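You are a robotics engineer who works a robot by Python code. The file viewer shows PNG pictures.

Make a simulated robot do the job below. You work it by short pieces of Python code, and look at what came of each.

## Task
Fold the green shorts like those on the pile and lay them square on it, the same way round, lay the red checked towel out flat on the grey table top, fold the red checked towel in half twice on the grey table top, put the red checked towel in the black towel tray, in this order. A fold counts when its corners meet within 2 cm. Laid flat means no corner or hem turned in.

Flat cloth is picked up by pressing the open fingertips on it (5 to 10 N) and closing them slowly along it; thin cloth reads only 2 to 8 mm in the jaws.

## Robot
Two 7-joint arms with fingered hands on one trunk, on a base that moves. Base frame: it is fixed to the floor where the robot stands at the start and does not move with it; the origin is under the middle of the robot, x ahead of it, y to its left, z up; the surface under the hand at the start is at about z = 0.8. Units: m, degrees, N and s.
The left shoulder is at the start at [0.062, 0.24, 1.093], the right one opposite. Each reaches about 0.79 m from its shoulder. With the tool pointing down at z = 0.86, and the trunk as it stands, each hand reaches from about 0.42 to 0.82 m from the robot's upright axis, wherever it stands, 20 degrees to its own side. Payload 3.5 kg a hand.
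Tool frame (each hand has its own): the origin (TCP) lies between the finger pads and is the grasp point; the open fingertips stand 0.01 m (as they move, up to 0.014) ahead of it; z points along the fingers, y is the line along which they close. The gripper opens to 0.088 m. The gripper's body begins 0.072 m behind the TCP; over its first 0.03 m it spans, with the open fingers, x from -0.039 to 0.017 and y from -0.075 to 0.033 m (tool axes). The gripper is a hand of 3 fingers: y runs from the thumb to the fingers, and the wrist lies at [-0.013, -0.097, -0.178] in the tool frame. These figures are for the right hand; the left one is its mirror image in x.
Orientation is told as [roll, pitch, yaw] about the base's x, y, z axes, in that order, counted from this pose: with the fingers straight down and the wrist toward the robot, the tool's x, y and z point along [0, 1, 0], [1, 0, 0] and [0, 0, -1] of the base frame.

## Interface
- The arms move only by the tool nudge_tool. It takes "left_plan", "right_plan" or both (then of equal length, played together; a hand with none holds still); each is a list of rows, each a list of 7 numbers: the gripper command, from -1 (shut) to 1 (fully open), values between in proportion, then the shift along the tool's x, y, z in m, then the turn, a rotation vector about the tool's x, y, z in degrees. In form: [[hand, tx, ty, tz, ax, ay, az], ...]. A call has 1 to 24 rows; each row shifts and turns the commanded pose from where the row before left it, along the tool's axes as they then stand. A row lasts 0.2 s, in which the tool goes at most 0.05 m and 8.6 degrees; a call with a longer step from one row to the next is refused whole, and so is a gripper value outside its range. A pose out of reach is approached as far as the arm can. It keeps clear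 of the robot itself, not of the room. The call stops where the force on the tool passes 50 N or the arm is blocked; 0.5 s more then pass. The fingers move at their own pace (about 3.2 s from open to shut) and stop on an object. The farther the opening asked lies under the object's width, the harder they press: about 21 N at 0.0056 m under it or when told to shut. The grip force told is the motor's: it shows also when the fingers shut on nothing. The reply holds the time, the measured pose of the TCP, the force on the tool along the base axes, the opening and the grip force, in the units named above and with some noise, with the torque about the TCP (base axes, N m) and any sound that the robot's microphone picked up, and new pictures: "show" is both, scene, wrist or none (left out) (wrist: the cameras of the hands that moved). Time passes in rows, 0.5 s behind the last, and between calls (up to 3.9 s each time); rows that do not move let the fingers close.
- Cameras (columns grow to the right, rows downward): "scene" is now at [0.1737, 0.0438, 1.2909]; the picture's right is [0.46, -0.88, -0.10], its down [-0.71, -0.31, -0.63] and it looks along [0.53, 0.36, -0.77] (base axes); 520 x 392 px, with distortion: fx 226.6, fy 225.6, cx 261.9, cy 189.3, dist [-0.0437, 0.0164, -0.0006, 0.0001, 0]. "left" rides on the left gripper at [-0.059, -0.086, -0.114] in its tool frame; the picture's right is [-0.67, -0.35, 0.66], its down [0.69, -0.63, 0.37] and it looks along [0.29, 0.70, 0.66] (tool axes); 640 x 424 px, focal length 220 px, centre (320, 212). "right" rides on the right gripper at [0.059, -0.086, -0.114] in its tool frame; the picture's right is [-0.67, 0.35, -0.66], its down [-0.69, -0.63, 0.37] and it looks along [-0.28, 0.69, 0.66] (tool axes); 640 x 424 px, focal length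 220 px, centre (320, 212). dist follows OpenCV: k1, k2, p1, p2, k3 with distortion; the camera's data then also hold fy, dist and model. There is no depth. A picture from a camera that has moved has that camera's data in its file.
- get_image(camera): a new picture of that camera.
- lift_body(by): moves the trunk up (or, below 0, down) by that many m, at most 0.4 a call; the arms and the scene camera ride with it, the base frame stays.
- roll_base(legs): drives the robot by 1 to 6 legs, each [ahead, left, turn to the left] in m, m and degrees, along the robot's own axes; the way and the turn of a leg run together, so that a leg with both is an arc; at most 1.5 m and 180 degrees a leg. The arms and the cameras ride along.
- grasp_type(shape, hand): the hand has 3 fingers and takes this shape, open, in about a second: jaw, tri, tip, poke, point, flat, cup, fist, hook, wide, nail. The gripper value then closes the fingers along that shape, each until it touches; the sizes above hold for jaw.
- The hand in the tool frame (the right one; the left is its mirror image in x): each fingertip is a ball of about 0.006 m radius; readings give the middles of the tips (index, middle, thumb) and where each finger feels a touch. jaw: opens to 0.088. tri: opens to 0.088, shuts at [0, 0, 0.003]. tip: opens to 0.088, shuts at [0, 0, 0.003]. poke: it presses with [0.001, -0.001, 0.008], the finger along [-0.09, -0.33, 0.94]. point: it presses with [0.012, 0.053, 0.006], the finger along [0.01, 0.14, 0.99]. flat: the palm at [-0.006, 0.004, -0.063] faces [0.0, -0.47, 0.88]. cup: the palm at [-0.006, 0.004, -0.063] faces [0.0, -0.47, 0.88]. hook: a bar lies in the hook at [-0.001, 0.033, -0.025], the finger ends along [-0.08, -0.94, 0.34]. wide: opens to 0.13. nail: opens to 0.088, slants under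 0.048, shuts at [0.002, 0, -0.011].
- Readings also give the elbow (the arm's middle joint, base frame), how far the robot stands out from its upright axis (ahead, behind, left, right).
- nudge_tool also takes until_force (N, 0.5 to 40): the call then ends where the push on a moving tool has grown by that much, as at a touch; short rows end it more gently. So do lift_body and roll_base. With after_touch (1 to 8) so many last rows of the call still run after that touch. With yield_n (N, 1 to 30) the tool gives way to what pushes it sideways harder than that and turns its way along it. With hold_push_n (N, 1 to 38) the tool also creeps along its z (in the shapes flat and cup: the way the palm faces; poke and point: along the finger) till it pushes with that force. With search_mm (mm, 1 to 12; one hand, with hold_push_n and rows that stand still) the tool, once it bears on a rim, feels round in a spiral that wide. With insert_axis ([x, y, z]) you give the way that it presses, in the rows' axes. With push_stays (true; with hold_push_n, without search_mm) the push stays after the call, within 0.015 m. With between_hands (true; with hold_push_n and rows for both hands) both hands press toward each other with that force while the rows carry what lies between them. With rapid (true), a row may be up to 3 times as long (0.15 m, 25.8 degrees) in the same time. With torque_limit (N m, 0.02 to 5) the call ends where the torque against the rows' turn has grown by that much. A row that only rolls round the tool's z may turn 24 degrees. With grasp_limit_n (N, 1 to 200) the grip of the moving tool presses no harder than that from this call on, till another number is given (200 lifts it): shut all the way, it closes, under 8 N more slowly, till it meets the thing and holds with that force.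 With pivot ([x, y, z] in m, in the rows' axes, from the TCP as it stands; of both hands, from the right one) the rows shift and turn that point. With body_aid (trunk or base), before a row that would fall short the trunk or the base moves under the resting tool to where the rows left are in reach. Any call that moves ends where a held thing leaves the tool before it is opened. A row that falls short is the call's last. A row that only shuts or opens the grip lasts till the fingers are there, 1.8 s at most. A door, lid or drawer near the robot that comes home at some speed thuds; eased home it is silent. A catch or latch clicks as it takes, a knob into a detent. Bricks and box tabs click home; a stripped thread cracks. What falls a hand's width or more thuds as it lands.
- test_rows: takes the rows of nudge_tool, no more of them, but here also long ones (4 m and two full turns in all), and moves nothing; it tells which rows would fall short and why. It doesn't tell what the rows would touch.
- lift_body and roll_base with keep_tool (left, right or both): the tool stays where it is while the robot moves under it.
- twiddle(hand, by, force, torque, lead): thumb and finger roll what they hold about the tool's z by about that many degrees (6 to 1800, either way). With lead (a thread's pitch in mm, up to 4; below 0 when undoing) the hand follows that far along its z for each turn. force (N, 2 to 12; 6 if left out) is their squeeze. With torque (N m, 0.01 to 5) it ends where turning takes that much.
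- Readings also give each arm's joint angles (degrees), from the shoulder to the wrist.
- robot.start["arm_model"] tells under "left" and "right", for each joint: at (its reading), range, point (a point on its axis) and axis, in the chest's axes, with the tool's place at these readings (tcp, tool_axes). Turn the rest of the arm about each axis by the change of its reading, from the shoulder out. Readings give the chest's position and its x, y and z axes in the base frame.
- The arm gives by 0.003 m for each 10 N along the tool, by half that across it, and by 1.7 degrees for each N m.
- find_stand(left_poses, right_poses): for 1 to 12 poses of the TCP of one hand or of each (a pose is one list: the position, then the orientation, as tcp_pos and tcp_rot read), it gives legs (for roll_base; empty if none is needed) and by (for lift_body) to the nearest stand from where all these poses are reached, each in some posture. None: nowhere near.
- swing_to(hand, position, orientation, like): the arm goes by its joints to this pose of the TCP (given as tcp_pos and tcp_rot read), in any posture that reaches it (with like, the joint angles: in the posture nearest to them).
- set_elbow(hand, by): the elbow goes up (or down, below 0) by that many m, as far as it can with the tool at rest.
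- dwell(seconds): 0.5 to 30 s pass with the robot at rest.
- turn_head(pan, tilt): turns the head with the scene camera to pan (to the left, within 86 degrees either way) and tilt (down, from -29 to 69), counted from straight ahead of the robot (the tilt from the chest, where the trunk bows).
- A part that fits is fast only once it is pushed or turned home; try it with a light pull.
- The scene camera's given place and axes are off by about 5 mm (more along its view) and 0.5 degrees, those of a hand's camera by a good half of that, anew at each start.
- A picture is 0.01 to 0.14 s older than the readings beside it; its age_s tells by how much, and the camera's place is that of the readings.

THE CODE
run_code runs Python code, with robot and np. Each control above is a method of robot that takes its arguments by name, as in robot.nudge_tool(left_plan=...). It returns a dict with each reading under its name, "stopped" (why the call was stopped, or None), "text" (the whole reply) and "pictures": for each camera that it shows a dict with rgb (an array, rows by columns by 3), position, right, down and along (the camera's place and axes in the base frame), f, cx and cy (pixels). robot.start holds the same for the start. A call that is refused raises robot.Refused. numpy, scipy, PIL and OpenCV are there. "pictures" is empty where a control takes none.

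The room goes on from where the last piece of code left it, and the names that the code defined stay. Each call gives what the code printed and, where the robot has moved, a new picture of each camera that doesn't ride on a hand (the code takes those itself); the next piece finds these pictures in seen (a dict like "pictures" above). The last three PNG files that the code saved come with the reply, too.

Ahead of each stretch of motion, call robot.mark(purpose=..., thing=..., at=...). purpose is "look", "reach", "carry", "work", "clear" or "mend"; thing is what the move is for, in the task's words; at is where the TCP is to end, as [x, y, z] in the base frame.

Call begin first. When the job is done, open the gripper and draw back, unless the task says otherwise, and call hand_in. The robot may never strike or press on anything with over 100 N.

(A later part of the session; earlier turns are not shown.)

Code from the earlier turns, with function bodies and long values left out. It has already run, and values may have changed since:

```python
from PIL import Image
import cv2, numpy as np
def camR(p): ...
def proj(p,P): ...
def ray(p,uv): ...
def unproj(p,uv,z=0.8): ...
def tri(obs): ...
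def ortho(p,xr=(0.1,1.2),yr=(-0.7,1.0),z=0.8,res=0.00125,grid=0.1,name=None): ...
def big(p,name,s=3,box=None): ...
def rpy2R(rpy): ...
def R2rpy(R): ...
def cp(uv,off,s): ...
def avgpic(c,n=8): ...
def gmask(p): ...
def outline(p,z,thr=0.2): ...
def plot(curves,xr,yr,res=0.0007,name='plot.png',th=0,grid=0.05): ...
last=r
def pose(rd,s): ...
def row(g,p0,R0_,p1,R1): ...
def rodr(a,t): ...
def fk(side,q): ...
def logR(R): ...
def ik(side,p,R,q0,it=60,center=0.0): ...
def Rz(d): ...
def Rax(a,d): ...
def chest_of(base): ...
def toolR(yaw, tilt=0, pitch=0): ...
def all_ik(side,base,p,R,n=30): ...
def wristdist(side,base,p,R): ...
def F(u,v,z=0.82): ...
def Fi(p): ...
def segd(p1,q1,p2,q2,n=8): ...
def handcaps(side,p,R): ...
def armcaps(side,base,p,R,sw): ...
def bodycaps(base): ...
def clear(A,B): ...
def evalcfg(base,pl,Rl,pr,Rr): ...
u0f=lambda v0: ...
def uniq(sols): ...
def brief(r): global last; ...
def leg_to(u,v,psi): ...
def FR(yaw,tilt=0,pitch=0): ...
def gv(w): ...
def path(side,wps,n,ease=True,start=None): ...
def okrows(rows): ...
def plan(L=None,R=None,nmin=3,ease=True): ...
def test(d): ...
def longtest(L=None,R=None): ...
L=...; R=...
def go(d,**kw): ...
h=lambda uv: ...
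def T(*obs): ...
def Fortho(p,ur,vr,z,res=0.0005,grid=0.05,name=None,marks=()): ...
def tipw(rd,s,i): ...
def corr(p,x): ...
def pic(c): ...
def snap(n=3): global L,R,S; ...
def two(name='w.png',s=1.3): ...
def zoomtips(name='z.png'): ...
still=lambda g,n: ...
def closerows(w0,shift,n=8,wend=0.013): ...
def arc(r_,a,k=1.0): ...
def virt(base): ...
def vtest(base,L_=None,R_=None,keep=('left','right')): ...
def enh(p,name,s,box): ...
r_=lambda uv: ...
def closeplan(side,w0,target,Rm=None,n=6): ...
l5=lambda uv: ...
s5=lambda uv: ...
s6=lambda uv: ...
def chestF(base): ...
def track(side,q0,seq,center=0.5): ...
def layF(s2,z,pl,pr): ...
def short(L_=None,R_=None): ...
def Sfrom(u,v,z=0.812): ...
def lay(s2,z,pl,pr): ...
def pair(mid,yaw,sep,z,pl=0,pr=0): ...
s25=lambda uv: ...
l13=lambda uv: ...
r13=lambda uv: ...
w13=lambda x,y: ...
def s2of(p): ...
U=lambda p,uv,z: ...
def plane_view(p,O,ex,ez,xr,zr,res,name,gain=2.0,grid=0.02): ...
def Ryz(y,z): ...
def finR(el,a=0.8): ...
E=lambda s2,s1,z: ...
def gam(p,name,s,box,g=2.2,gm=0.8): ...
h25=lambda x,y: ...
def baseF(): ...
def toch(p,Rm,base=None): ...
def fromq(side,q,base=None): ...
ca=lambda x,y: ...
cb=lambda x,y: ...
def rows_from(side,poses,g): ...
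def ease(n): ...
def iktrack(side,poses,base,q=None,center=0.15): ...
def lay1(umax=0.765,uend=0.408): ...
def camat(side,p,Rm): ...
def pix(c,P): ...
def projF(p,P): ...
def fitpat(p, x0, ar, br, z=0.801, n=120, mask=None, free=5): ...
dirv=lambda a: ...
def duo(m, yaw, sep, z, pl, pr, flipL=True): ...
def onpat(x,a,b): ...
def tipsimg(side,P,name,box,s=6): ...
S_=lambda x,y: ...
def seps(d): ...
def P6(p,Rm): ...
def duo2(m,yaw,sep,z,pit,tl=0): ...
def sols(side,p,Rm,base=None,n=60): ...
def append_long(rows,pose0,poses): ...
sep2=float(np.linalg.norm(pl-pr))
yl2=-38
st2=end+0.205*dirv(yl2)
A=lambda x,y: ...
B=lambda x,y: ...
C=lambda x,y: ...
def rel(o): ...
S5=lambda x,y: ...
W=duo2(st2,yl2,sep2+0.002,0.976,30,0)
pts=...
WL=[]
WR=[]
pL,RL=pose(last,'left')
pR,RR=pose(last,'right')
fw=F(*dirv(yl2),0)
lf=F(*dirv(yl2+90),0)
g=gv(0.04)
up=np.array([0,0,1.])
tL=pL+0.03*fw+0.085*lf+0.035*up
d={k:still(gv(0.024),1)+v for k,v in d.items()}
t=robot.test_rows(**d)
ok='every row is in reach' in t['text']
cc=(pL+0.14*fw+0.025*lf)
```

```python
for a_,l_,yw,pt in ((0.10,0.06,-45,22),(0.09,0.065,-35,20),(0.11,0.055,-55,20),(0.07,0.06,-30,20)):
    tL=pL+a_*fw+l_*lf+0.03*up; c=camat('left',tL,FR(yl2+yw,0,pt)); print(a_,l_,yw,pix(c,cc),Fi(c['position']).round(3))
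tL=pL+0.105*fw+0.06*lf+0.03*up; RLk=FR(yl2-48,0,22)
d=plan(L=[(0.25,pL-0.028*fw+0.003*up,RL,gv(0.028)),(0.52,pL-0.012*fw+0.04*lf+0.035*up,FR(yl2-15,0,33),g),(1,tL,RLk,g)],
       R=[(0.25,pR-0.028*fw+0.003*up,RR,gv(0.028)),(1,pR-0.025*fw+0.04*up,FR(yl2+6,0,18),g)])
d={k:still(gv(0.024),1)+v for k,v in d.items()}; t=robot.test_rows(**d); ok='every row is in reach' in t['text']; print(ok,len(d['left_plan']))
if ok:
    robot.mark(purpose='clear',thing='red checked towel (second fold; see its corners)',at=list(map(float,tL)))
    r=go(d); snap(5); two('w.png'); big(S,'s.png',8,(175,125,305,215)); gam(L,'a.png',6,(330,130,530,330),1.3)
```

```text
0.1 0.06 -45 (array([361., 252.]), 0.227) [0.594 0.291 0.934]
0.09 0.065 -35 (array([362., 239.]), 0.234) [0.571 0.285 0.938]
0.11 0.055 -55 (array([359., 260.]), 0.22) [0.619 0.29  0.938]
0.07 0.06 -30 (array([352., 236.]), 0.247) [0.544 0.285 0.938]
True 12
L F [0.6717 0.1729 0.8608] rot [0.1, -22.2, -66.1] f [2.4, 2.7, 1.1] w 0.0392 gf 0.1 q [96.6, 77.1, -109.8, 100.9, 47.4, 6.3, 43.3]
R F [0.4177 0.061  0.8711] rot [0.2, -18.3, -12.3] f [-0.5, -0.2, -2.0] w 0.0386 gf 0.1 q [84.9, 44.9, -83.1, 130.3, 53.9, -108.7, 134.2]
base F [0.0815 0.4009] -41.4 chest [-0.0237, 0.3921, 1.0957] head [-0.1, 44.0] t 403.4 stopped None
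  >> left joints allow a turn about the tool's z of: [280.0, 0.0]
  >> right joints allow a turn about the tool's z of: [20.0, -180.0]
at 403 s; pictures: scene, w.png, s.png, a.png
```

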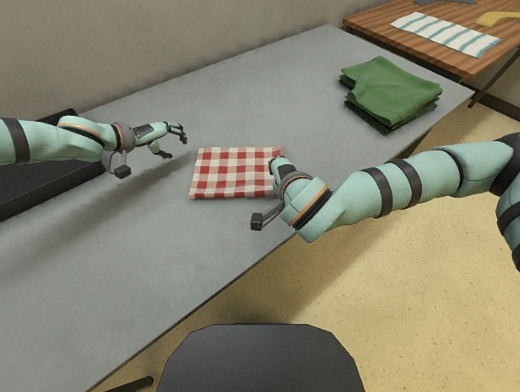

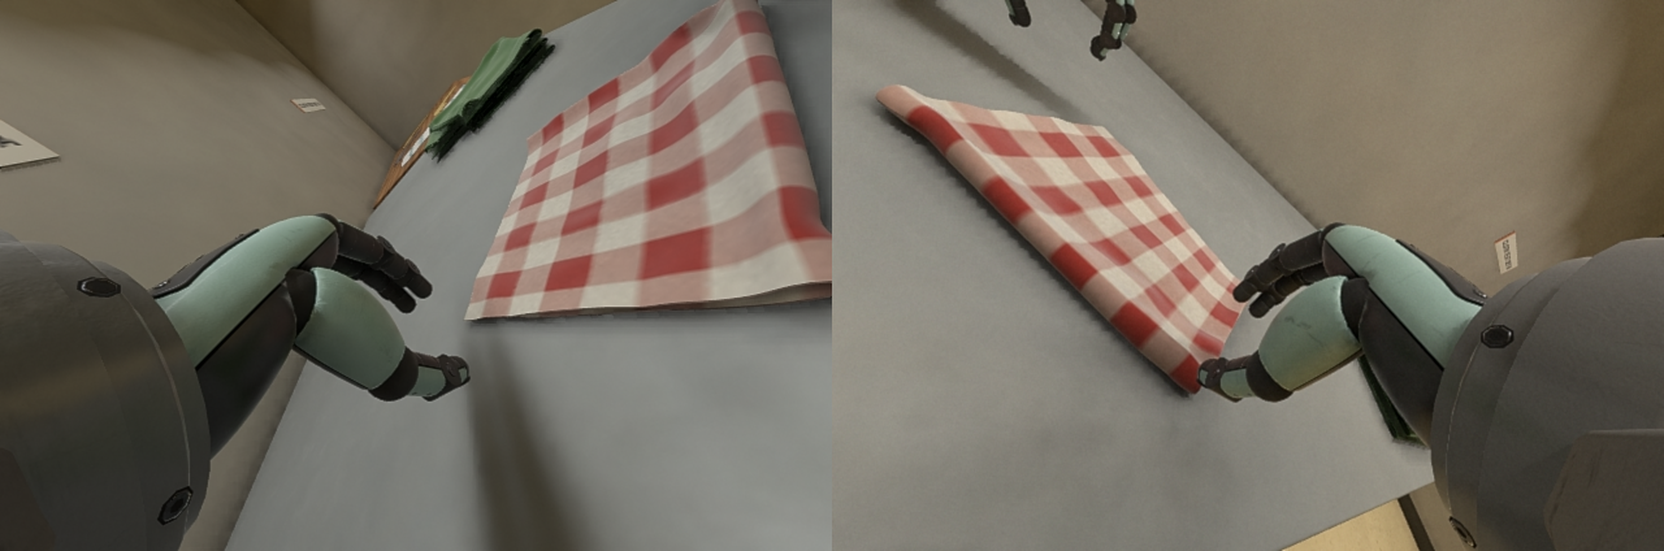

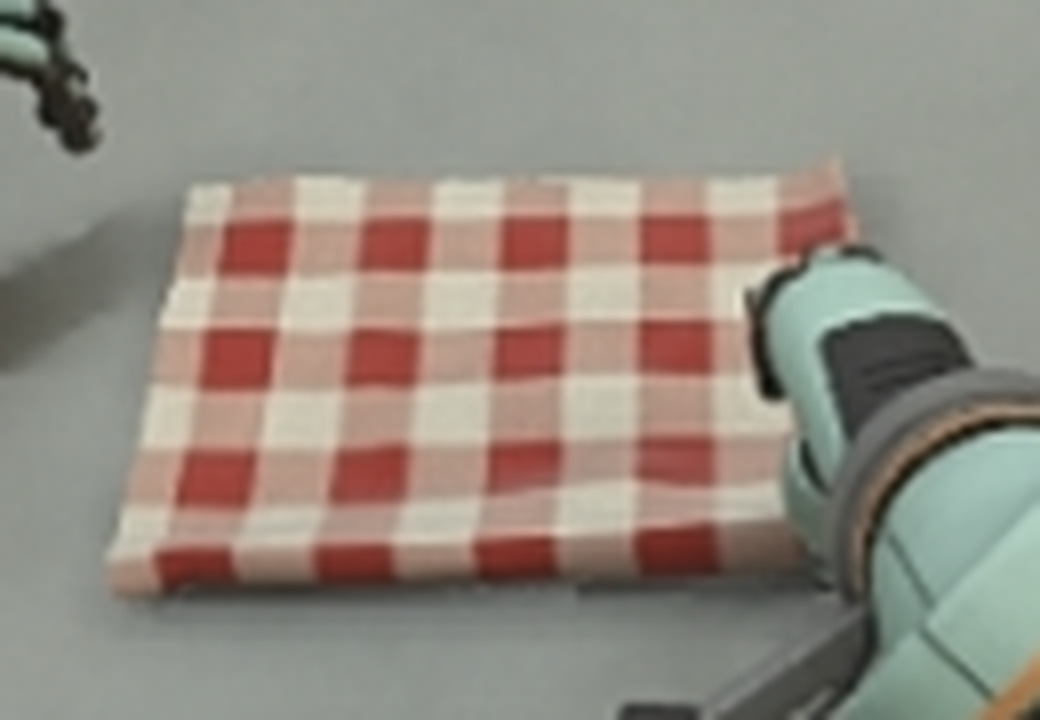

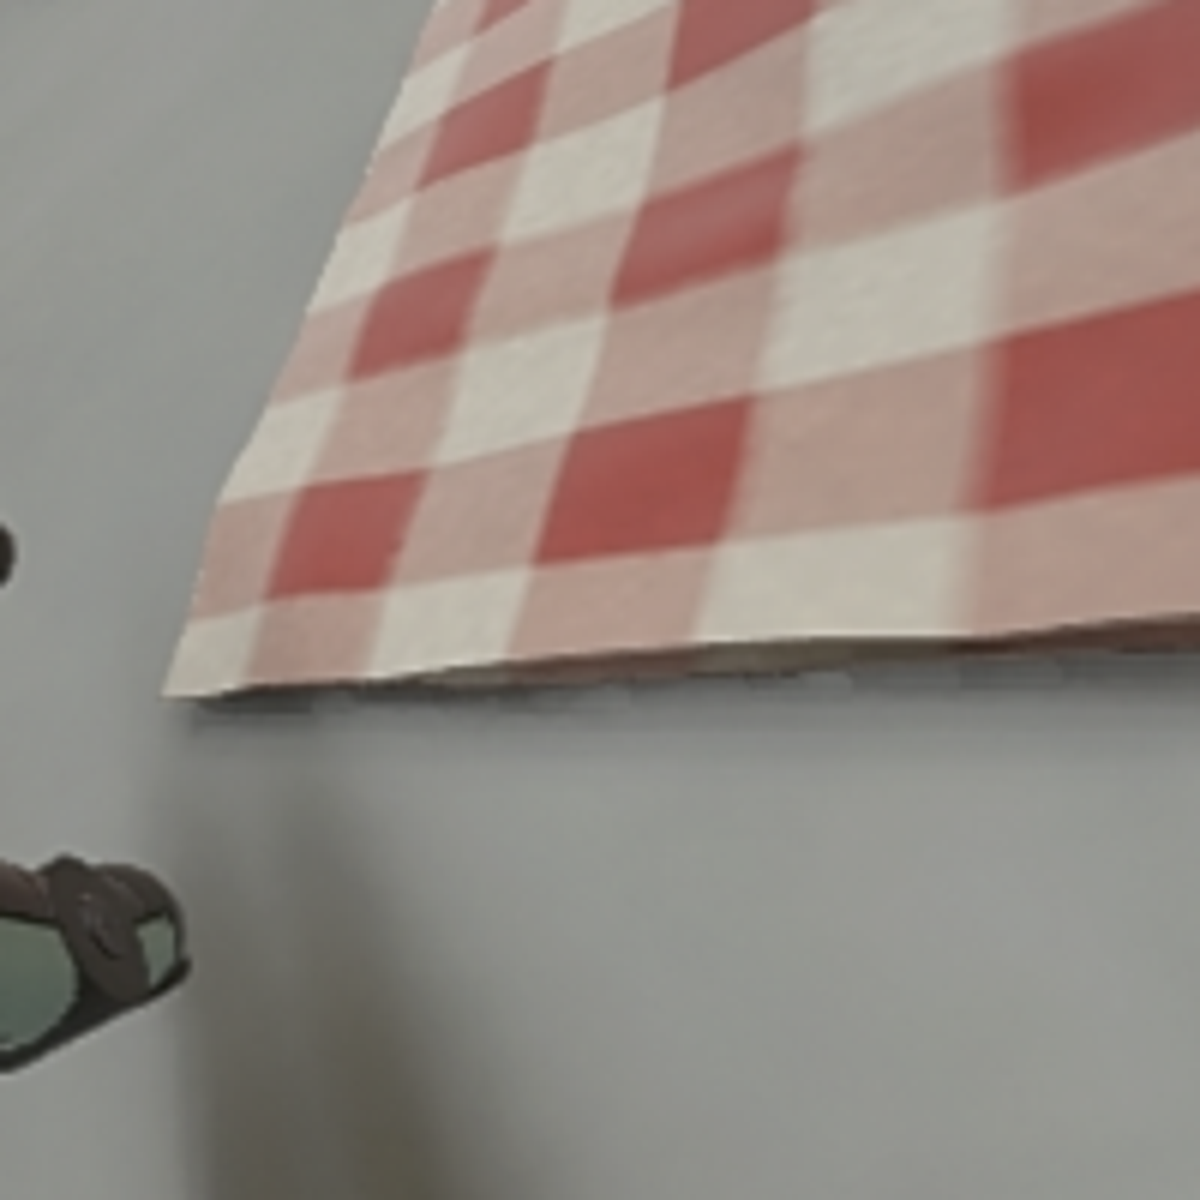

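```python
snap(12)
def strip(P,box,sx,sy,gain,name):
    im=Image.fromarray(P['rgb']).crop(box).resize(((box[2]-box[0])*sx,(box[3]-box[1])*sy),Image.BICUBIC); a=np.array(im).astype(float)
    a=255*np.clip(a/255*gain,0,1)**0.6; gmean=a.mean(2,keepdims=True); a=np.clip(gmean+(a-gmean)*2.2,0,255)
    Image.fromarray(a.astype(np.uint8)).save(name)
strip(L,(350,205,640,260),5,14,1.3,'a.png'); strip(L,(350,225,450,260),15,22,1.3,'b.png')
print('top corner',T((L,(330+162/6,130+697/6)),(S,(175+190/8,125+185/8))))
print('far right corner top',T((L,(527/1.3,137/1.3)),(S,(175+838/8,125+152/8))))
print('fold left',T((R,((878-832)/1.3,93/1.3)),(S,(175+107/8,125+565/8))))
```

```text
top corner (array([0.6862, 0.1097, 0.8035]), [0.0003, 0.0003])
far right corner top (array([ 0.5351, -0.0704,  0.8152]), [0.0003, 0.0003])
fold left (array([0.5585, 0.2219, 0.8068]), [0.0037, 0.0037])
at 403 s; pictures: a.png, b.png
```

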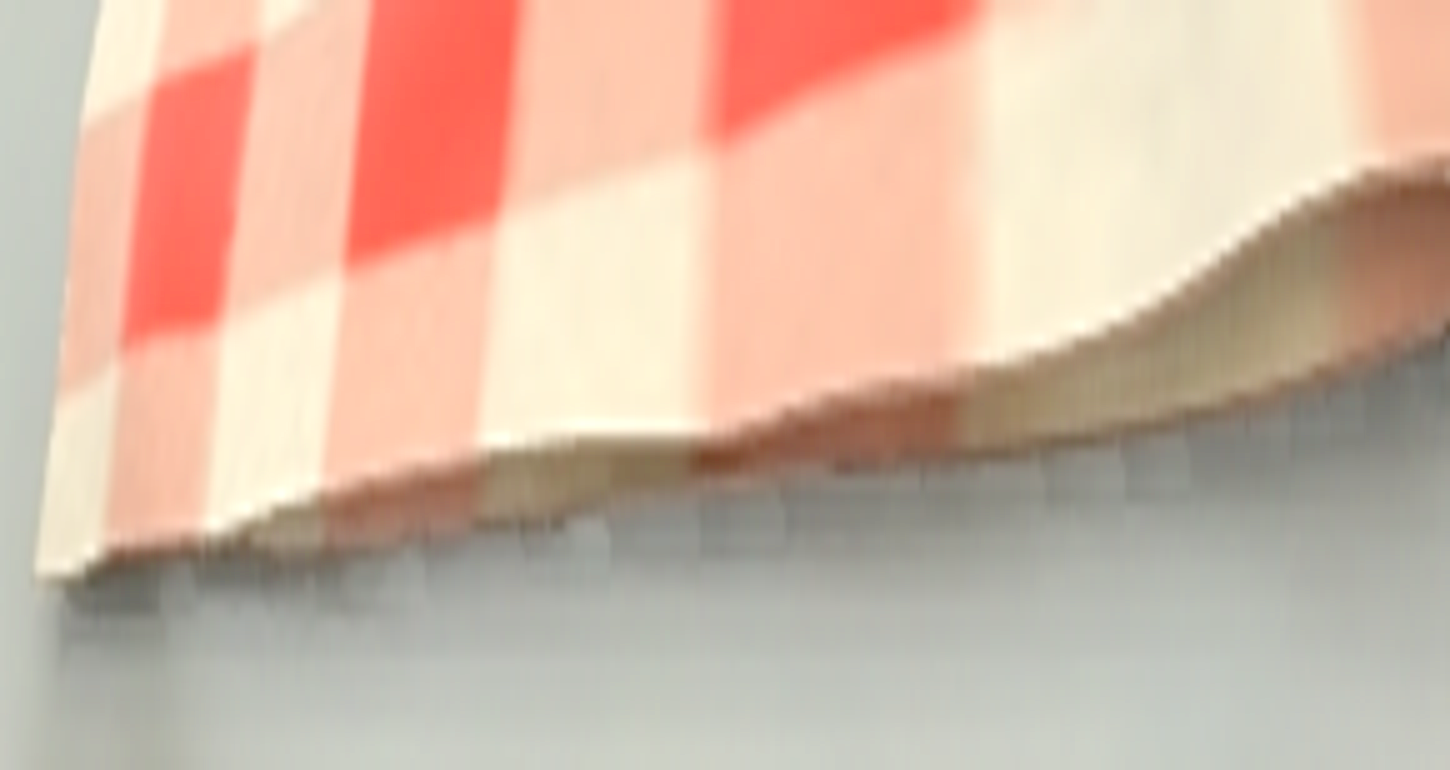

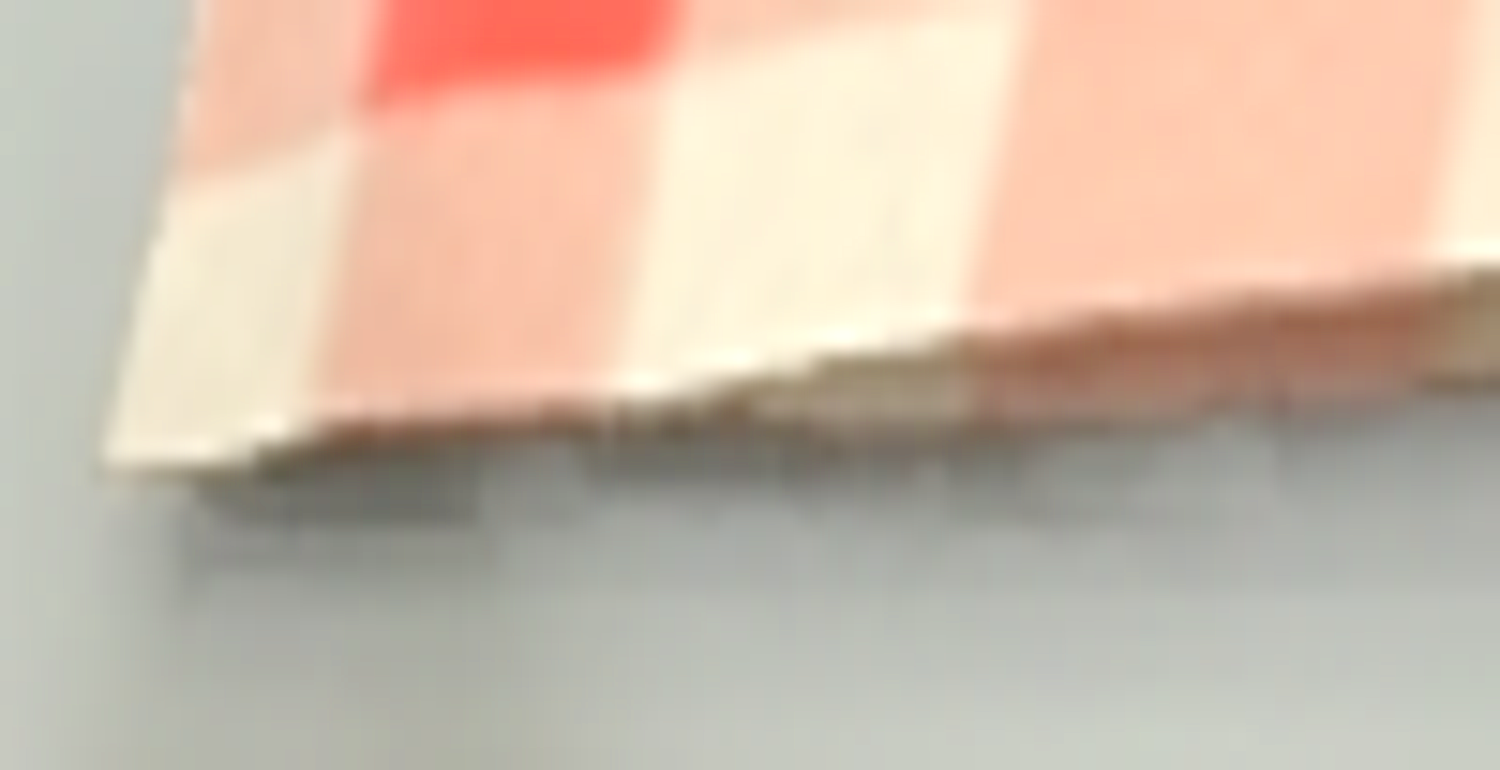

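```python
Q=lambda x,y:(350+x/5-0.4,205+y/14-0.46)
co=np.array([0.6862,0.1097]); yp=-39.5
def rl(X): return (round(float((X[:2]-co)@dirv(yp)),4),round(float((X[:2]-co)@dirv(yp+90)),4))
for k,(x_,y_) in enumerate(((1335,368),(962,445),(698,470),(478,520),(325,548))):
    X=U(L,Q(x_,y_),0.8008); a_=rl(X); print('bottom boundary',k+1,a_,'-> corner at',round(a_[0]+(6.83-(k+1))*0.0246,4))
S8=lambda x,y:(175+x/8,125+y/8)
for nm,l,s_ in (('top b0',Q(1370,165),S8(110,548)),('top b1',Q(975,368),S8(122,505)),('top b2',Q(700,432),S8(138,448)),('top b3',Q(478,450),S8(150,385)),('top b4',Q(322,493),S8(162,327))):
    X,e=T((L,l),(S,s_)); print(nm,rl(X),X[2],e)
Fortho(S,(0.38,0.72),(-0.10,0.26),0.806,res=0.0003,name='o.png',grid=0.02); gam(R,'a.png',4,(20,50,340,320),1.3)
```

```text
bottom boundary 1 (-0.1639, 0.0016) -> corner at -0.0205
bottom boundary 2 (-0.1403, 0.0019) -> corner at -0.0215
bottom boundary 3 (-0.1168, 0.0005) -> corner at -0.0226
bottom boundary 4 (-0.0901, 0.0007) -> corner at -0.0205
bottom boundary 5 (-0.0657, 0.0004) -> corner at -0.0207
top b0 (-0.1659, 0.0029) 0.8142 [0.0018, 0.0018]
top b1 (-0.1433, 0.0033) 0.8074 [0.0002, 0.0002]
top b2 (-0.1194, 0.0019) 0.8054 [0.0003, 0.0003]
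top b3 (-0.0941, 0.001) 0.8068 [0.0006, 0.0006]
top b4 (-0.0689, 0.0005) 0.8061 [0.0003, 0.0003]
at 403 s; pictures: o.png, a.png
```

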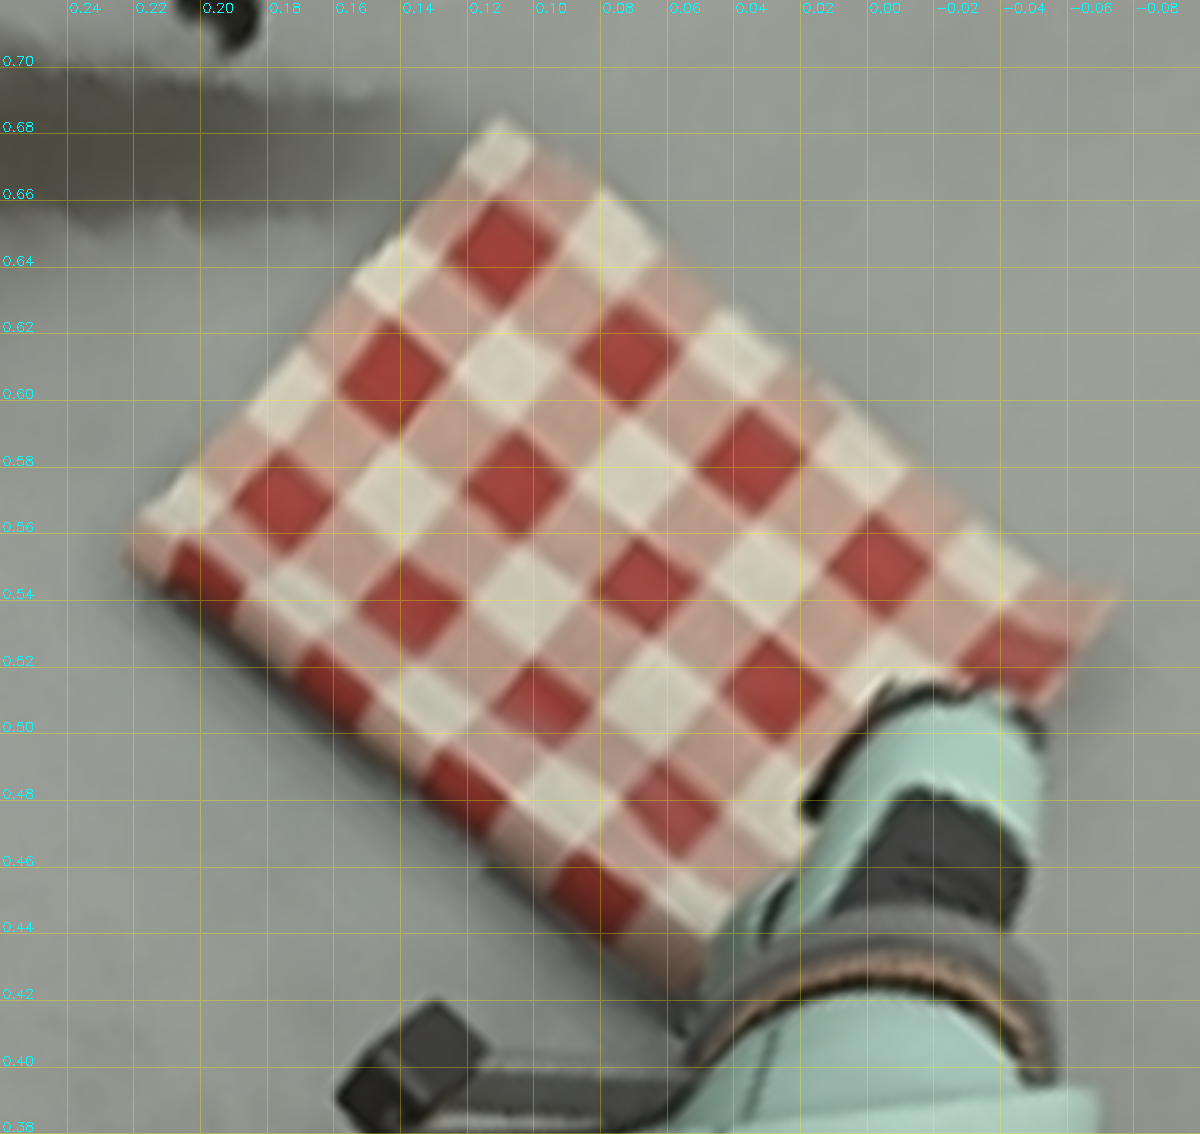

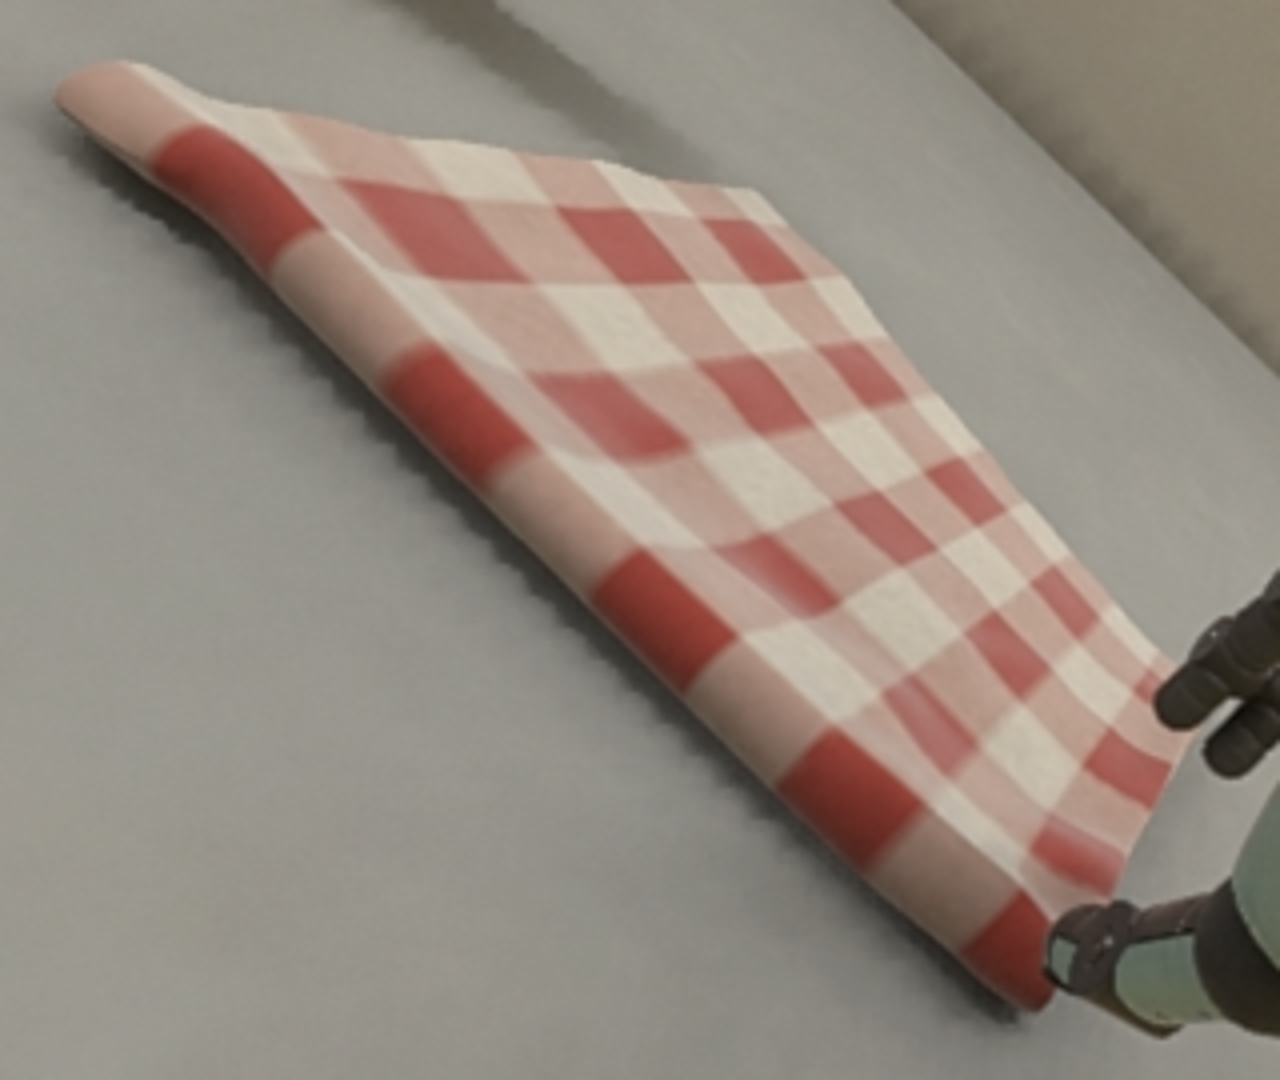

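```python
Rr=lambda x,y:(20+x/4-0.37,50+y/4-0.37); S8=lambda x,y:(175+x/8-0.44,125+y/8-0.44)
big(S,'s.png',12,(182,160,290,205)); gam(L,'b.png',5,(490,0,640,230),1.2)
for nm,r_,s_ in (('b0 a9',(200,127),(157,550)),('b0 a8',(325,228),(233,548)),('b0 a7',(430,343),(318,546)),('b0 a6',(533,448),(393,544)),('b0 a5',(642,547),(477,540)),('b0 a4',(740,637),(556,537)),('b0 a3',(836,726),(636,532)),('b0 a2',(922,805),(718,523)),
                 ('b1 a9',(335,178),(177,508)),('b1 a7',(522,372),(331,504)),('b1 a5',(705,547),(487,494)),('b1 a3',(880,693),(638,486))):
    X,e=T((R,Rr(*r_)),(S,S8(*s_))); print(nm,rl(X),X[2],e)
```

```text
b0 a9 (-0.1671, -0.0115) 0.8166 [0.0014, 0.0014]
b0 a8 (-0.1679, -0.036) 0.82 [0.0003, 0.0003]
b0 a7 (-0.169, -0.0617) 0.8203 [0.001, 0.001]
b0 a6 (-0.1664, -0.0839) 0.817 [0.0007, 0.0007]
b0 a5 (-0.1666, -0.1098) 0.8187 [0.0005, 0.0005]
b0 a4 (-0.1671, -0.1342) 0.8204 [0.0003, 0.0003]
b0 a3 (-0.1658, -0.159) 0.8206 [0.0001, 0.0001]
b0 a2 (-0.1608, -0.1837) 0.817 [0.0006, 0.0006]
b1 a9 (-0.1461, -0.0136) 0.8097 [0.0007, 0.0007]
b1 a7 (-0.1458, -0.062) 0.809 [0.0009, 0.0009]
b1 a5 (-0.1424, -0.1108) 0.808 [0.001, 0.001]
b1 a3 (-0.1471, -0.1595) 0.8183 [0.0002, 0.0002]
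at 403 s; pictures: s.png, b.png
```

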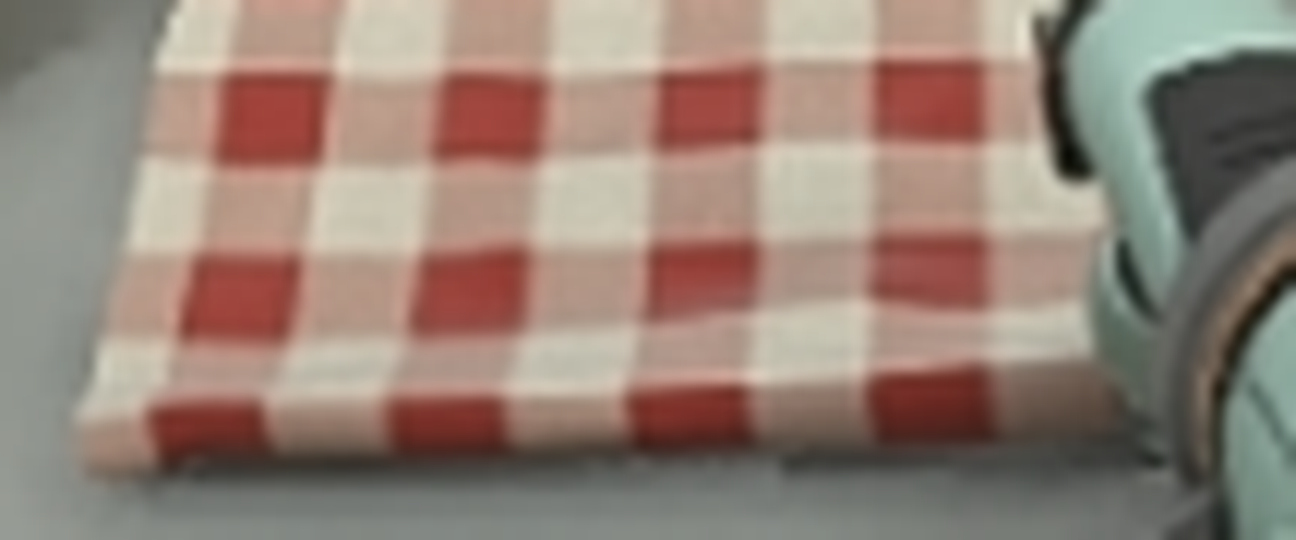

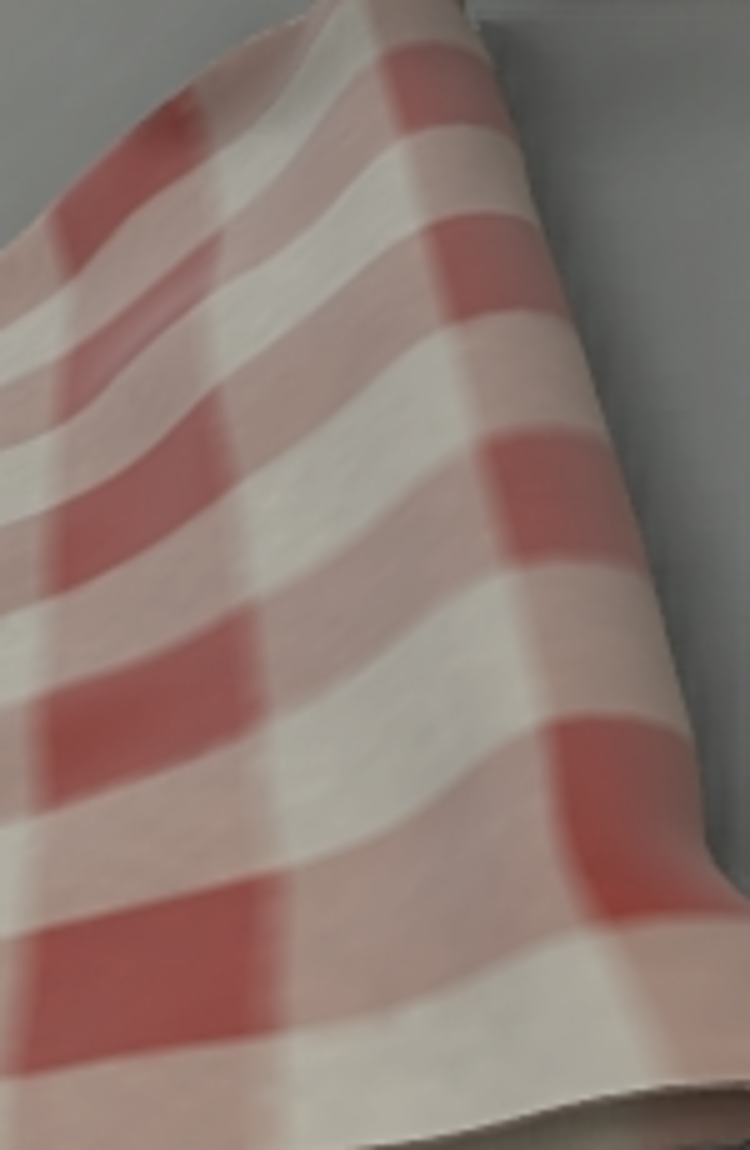

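```python
def PK(x_,l_,z): return F(*(co+x_*dirv(yp)+l_*dirv(yp+90)),z)
Rt=FR(yp+12,0,-3); tl_=np.array([-0.002,0.0262,0.0035]); g=gv(0.0386)
p1=PK(-0.156,-0.117,0.8178)-Rt@tl_; p2=PK(-0.173,-0.117,0.8178)-Rt@tl_
d=plan(R=[(0.65,p1+0.03*up,Rt,g),(1,p1,Rt,g)],nmin=7)
rows=d['right_plan']+path('right',[(1,p2,Rt,g)],5,start=(p1,Rt)); d={'right_plan':rows}
t=robot.test_rows(**d); ok='every row is in reach' in t['text']; print(ok,okrows(rows))
L0,S0=L,S
if ok:
    robot.mark(purpose='mend',thing='red checked towel (roll the second fold so the corners meet)',at=list(map(float,p2)))
    r=go(d); snap(8); two('w.png'); strip(L,(350,205,640,260),5,14,1.3,'a.png'); big(S,'s.png',8,(175,125,305,215))
```

```text
True True
L F [0.6718 0.1732 0.8607] rot [0.1, -22.2, -66.1] f [2.1, 2.2, -0.8] w 0.0392 gf 0.0 q [96.5, 77.1, -109.7, 101.0, 47.4, 6.2, 43.3]
R F [0.4567 0.1438 0.8238] rot [0.1, 2.9, -7.5] f [0.9, -0.1, -2.3] w 0.0388 gf 0.1 q [88.0, 28.0, -80.7, 110.4, 73.3, -100.4, 121.7]
base F [0.0815 0.4009] -41.4 chest [-0.0235, 0.3925, 1.0959] head [-0.1, 44.0] t 406.7 stopped None
  >> right joints allow a turn about the tool's z of: [40.0, -180.0]
at 407 s; pictures: scene, w.png, a.png, s.png
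```

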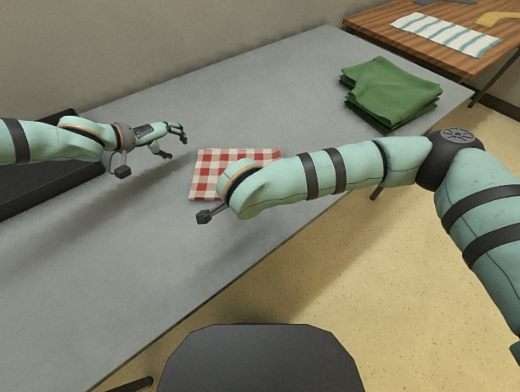

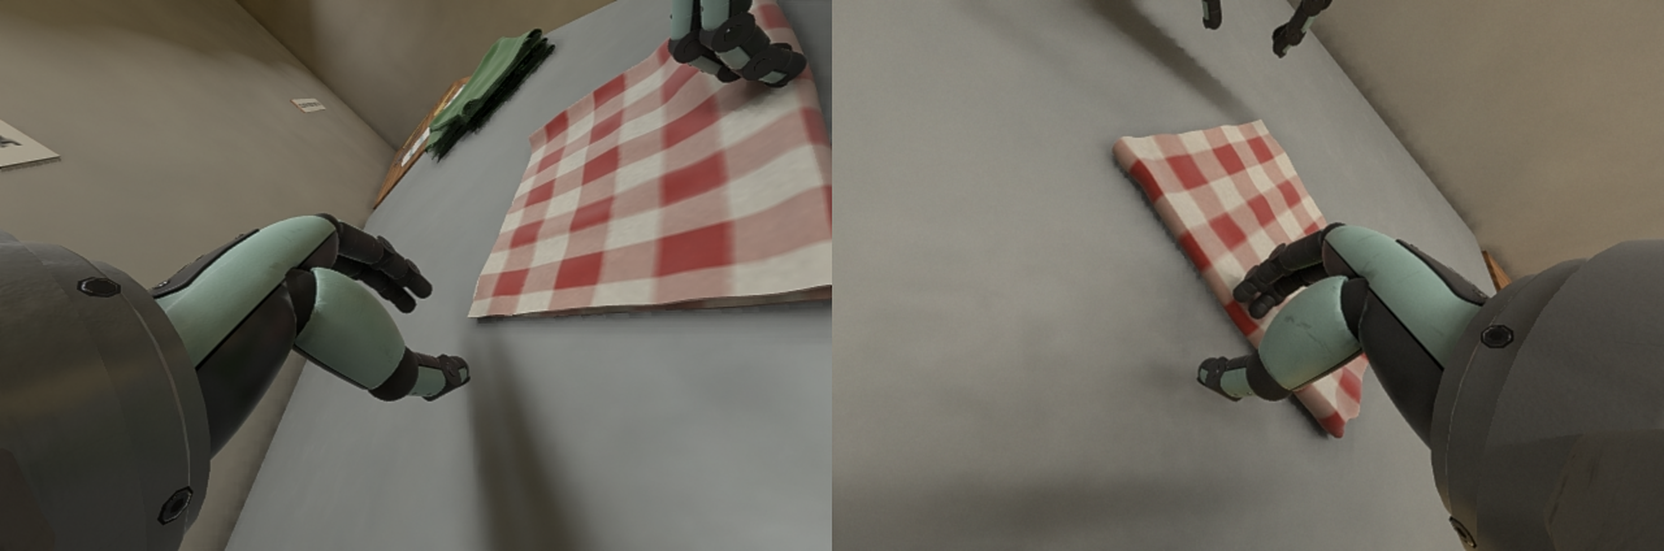

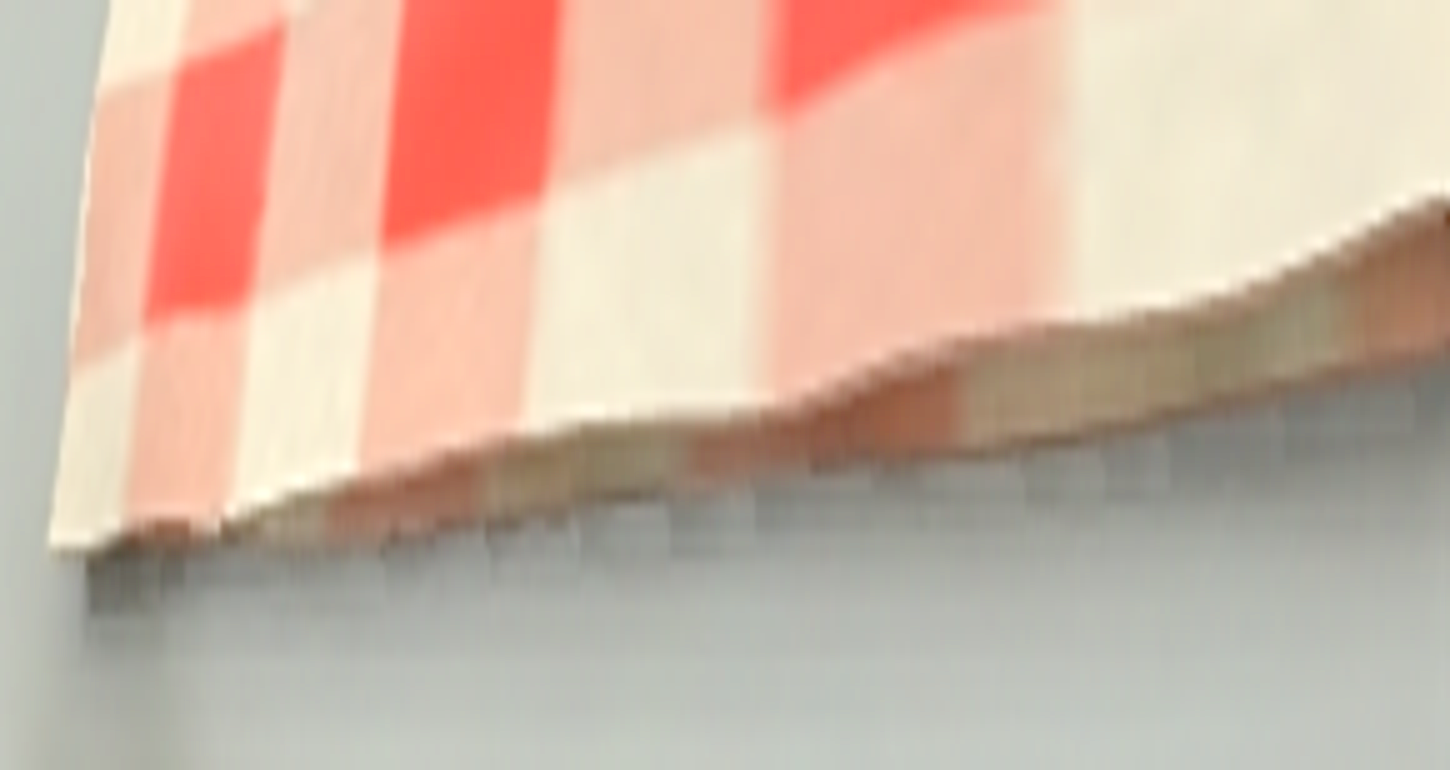

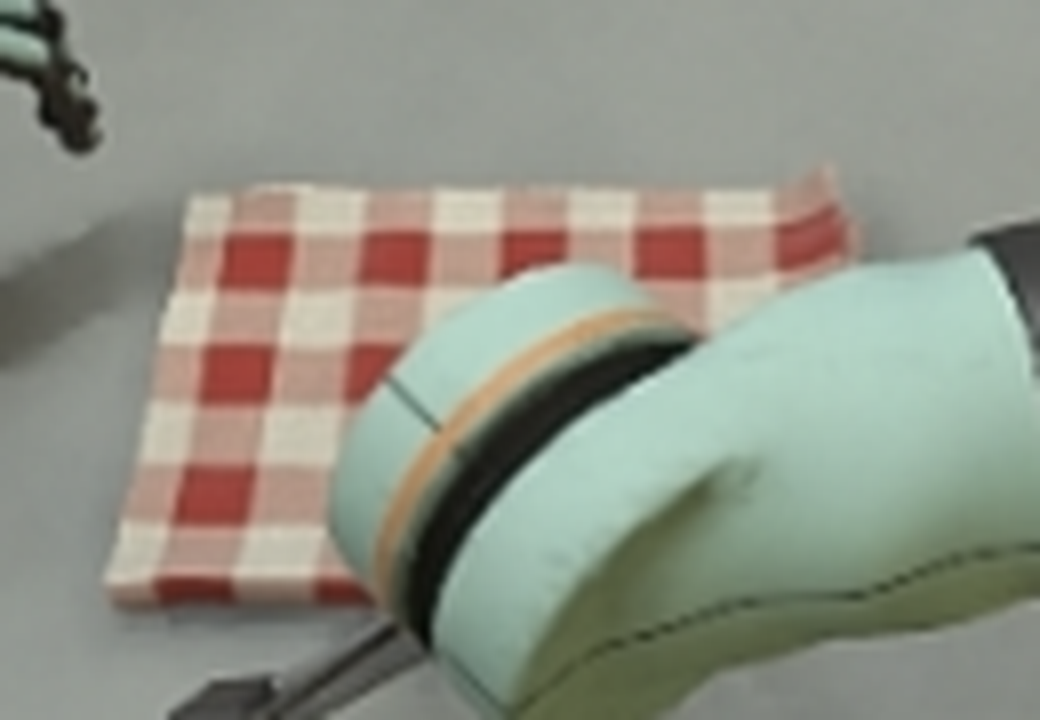

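```python
strip(L,(350,225,450,260),15,22,1.3,'b.png'); big(S,'s.png',14,(190,140,240,170)); gam(R,'c.png',7,(200,80,380,260),1.2)
for nm,l,s_ in (('corner',Q(48,552),S8(188,196)),('top b1',Q(1065,320),S8(118,524)),('top b2',Q(765,412),S8(134,466)),('top b3',Q(523,432),S8(147,402)),('top b4',Q(355,470),S8(160,343))):
    X,e=T((L,l),(S,s_)); print(nm,rl(X),X[2],e)
for k,(x_,y_) in enumerate(((1345,372),(962,452),(690,484),(478,522),(325,548))):
    X=U(L,Q(x_,y_),0.8008); a_=rl(X); print('bottom boundary',k+1,a_,'-> corner at',round(a_[0]+(6.83-(k+1))*0.0246,4))
print('far right corner top',rl(T((L,(529/1.3,136/1.3)),(S,(175+828/8,125+160/8)))[0]),T((L,(529/1.3,136/1.3)),(S,(175+828/8,125+160/8))))
```

```text
corner (-0.0074, 0.0005) 0.8074 [0.0002, 0.0002]
top b1 (-0.1503, 0.0042) 0.8098 [0.0004, 0.0004]
top b2 (-0.1264, 0.0032) 0.8074 [0.0003, 0.0003]
top b3 (-0.1012, 0.0021) 0.8087 [0.0005, 0.0005]
top b4 (-0.0762, 0.0012) 0.8083 [0.0002, 0.0002]
bottom boundary 1 (-0.1645, 0.0022) -> corner at -0.0211
bottom boundary 2 (-0.1404, 0.0024) -> corner at -0.0216
bottom boundary 3 (-0.1161, 0.0015) -> corner at -0.0219
bottom boundary 4 (-0.0903, 0.0011) -> corner at -0.0207
bottom boundary 5 (-0.0658, 0.0007) -> corner at -0.0208
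far right corner top (-0.0068, -0.2306) (array([ 0.5343, -0.0639,  0.8163]), [0.0002, 0.0002])
at 407 s; pictures: b.png, s.png, c.png
```

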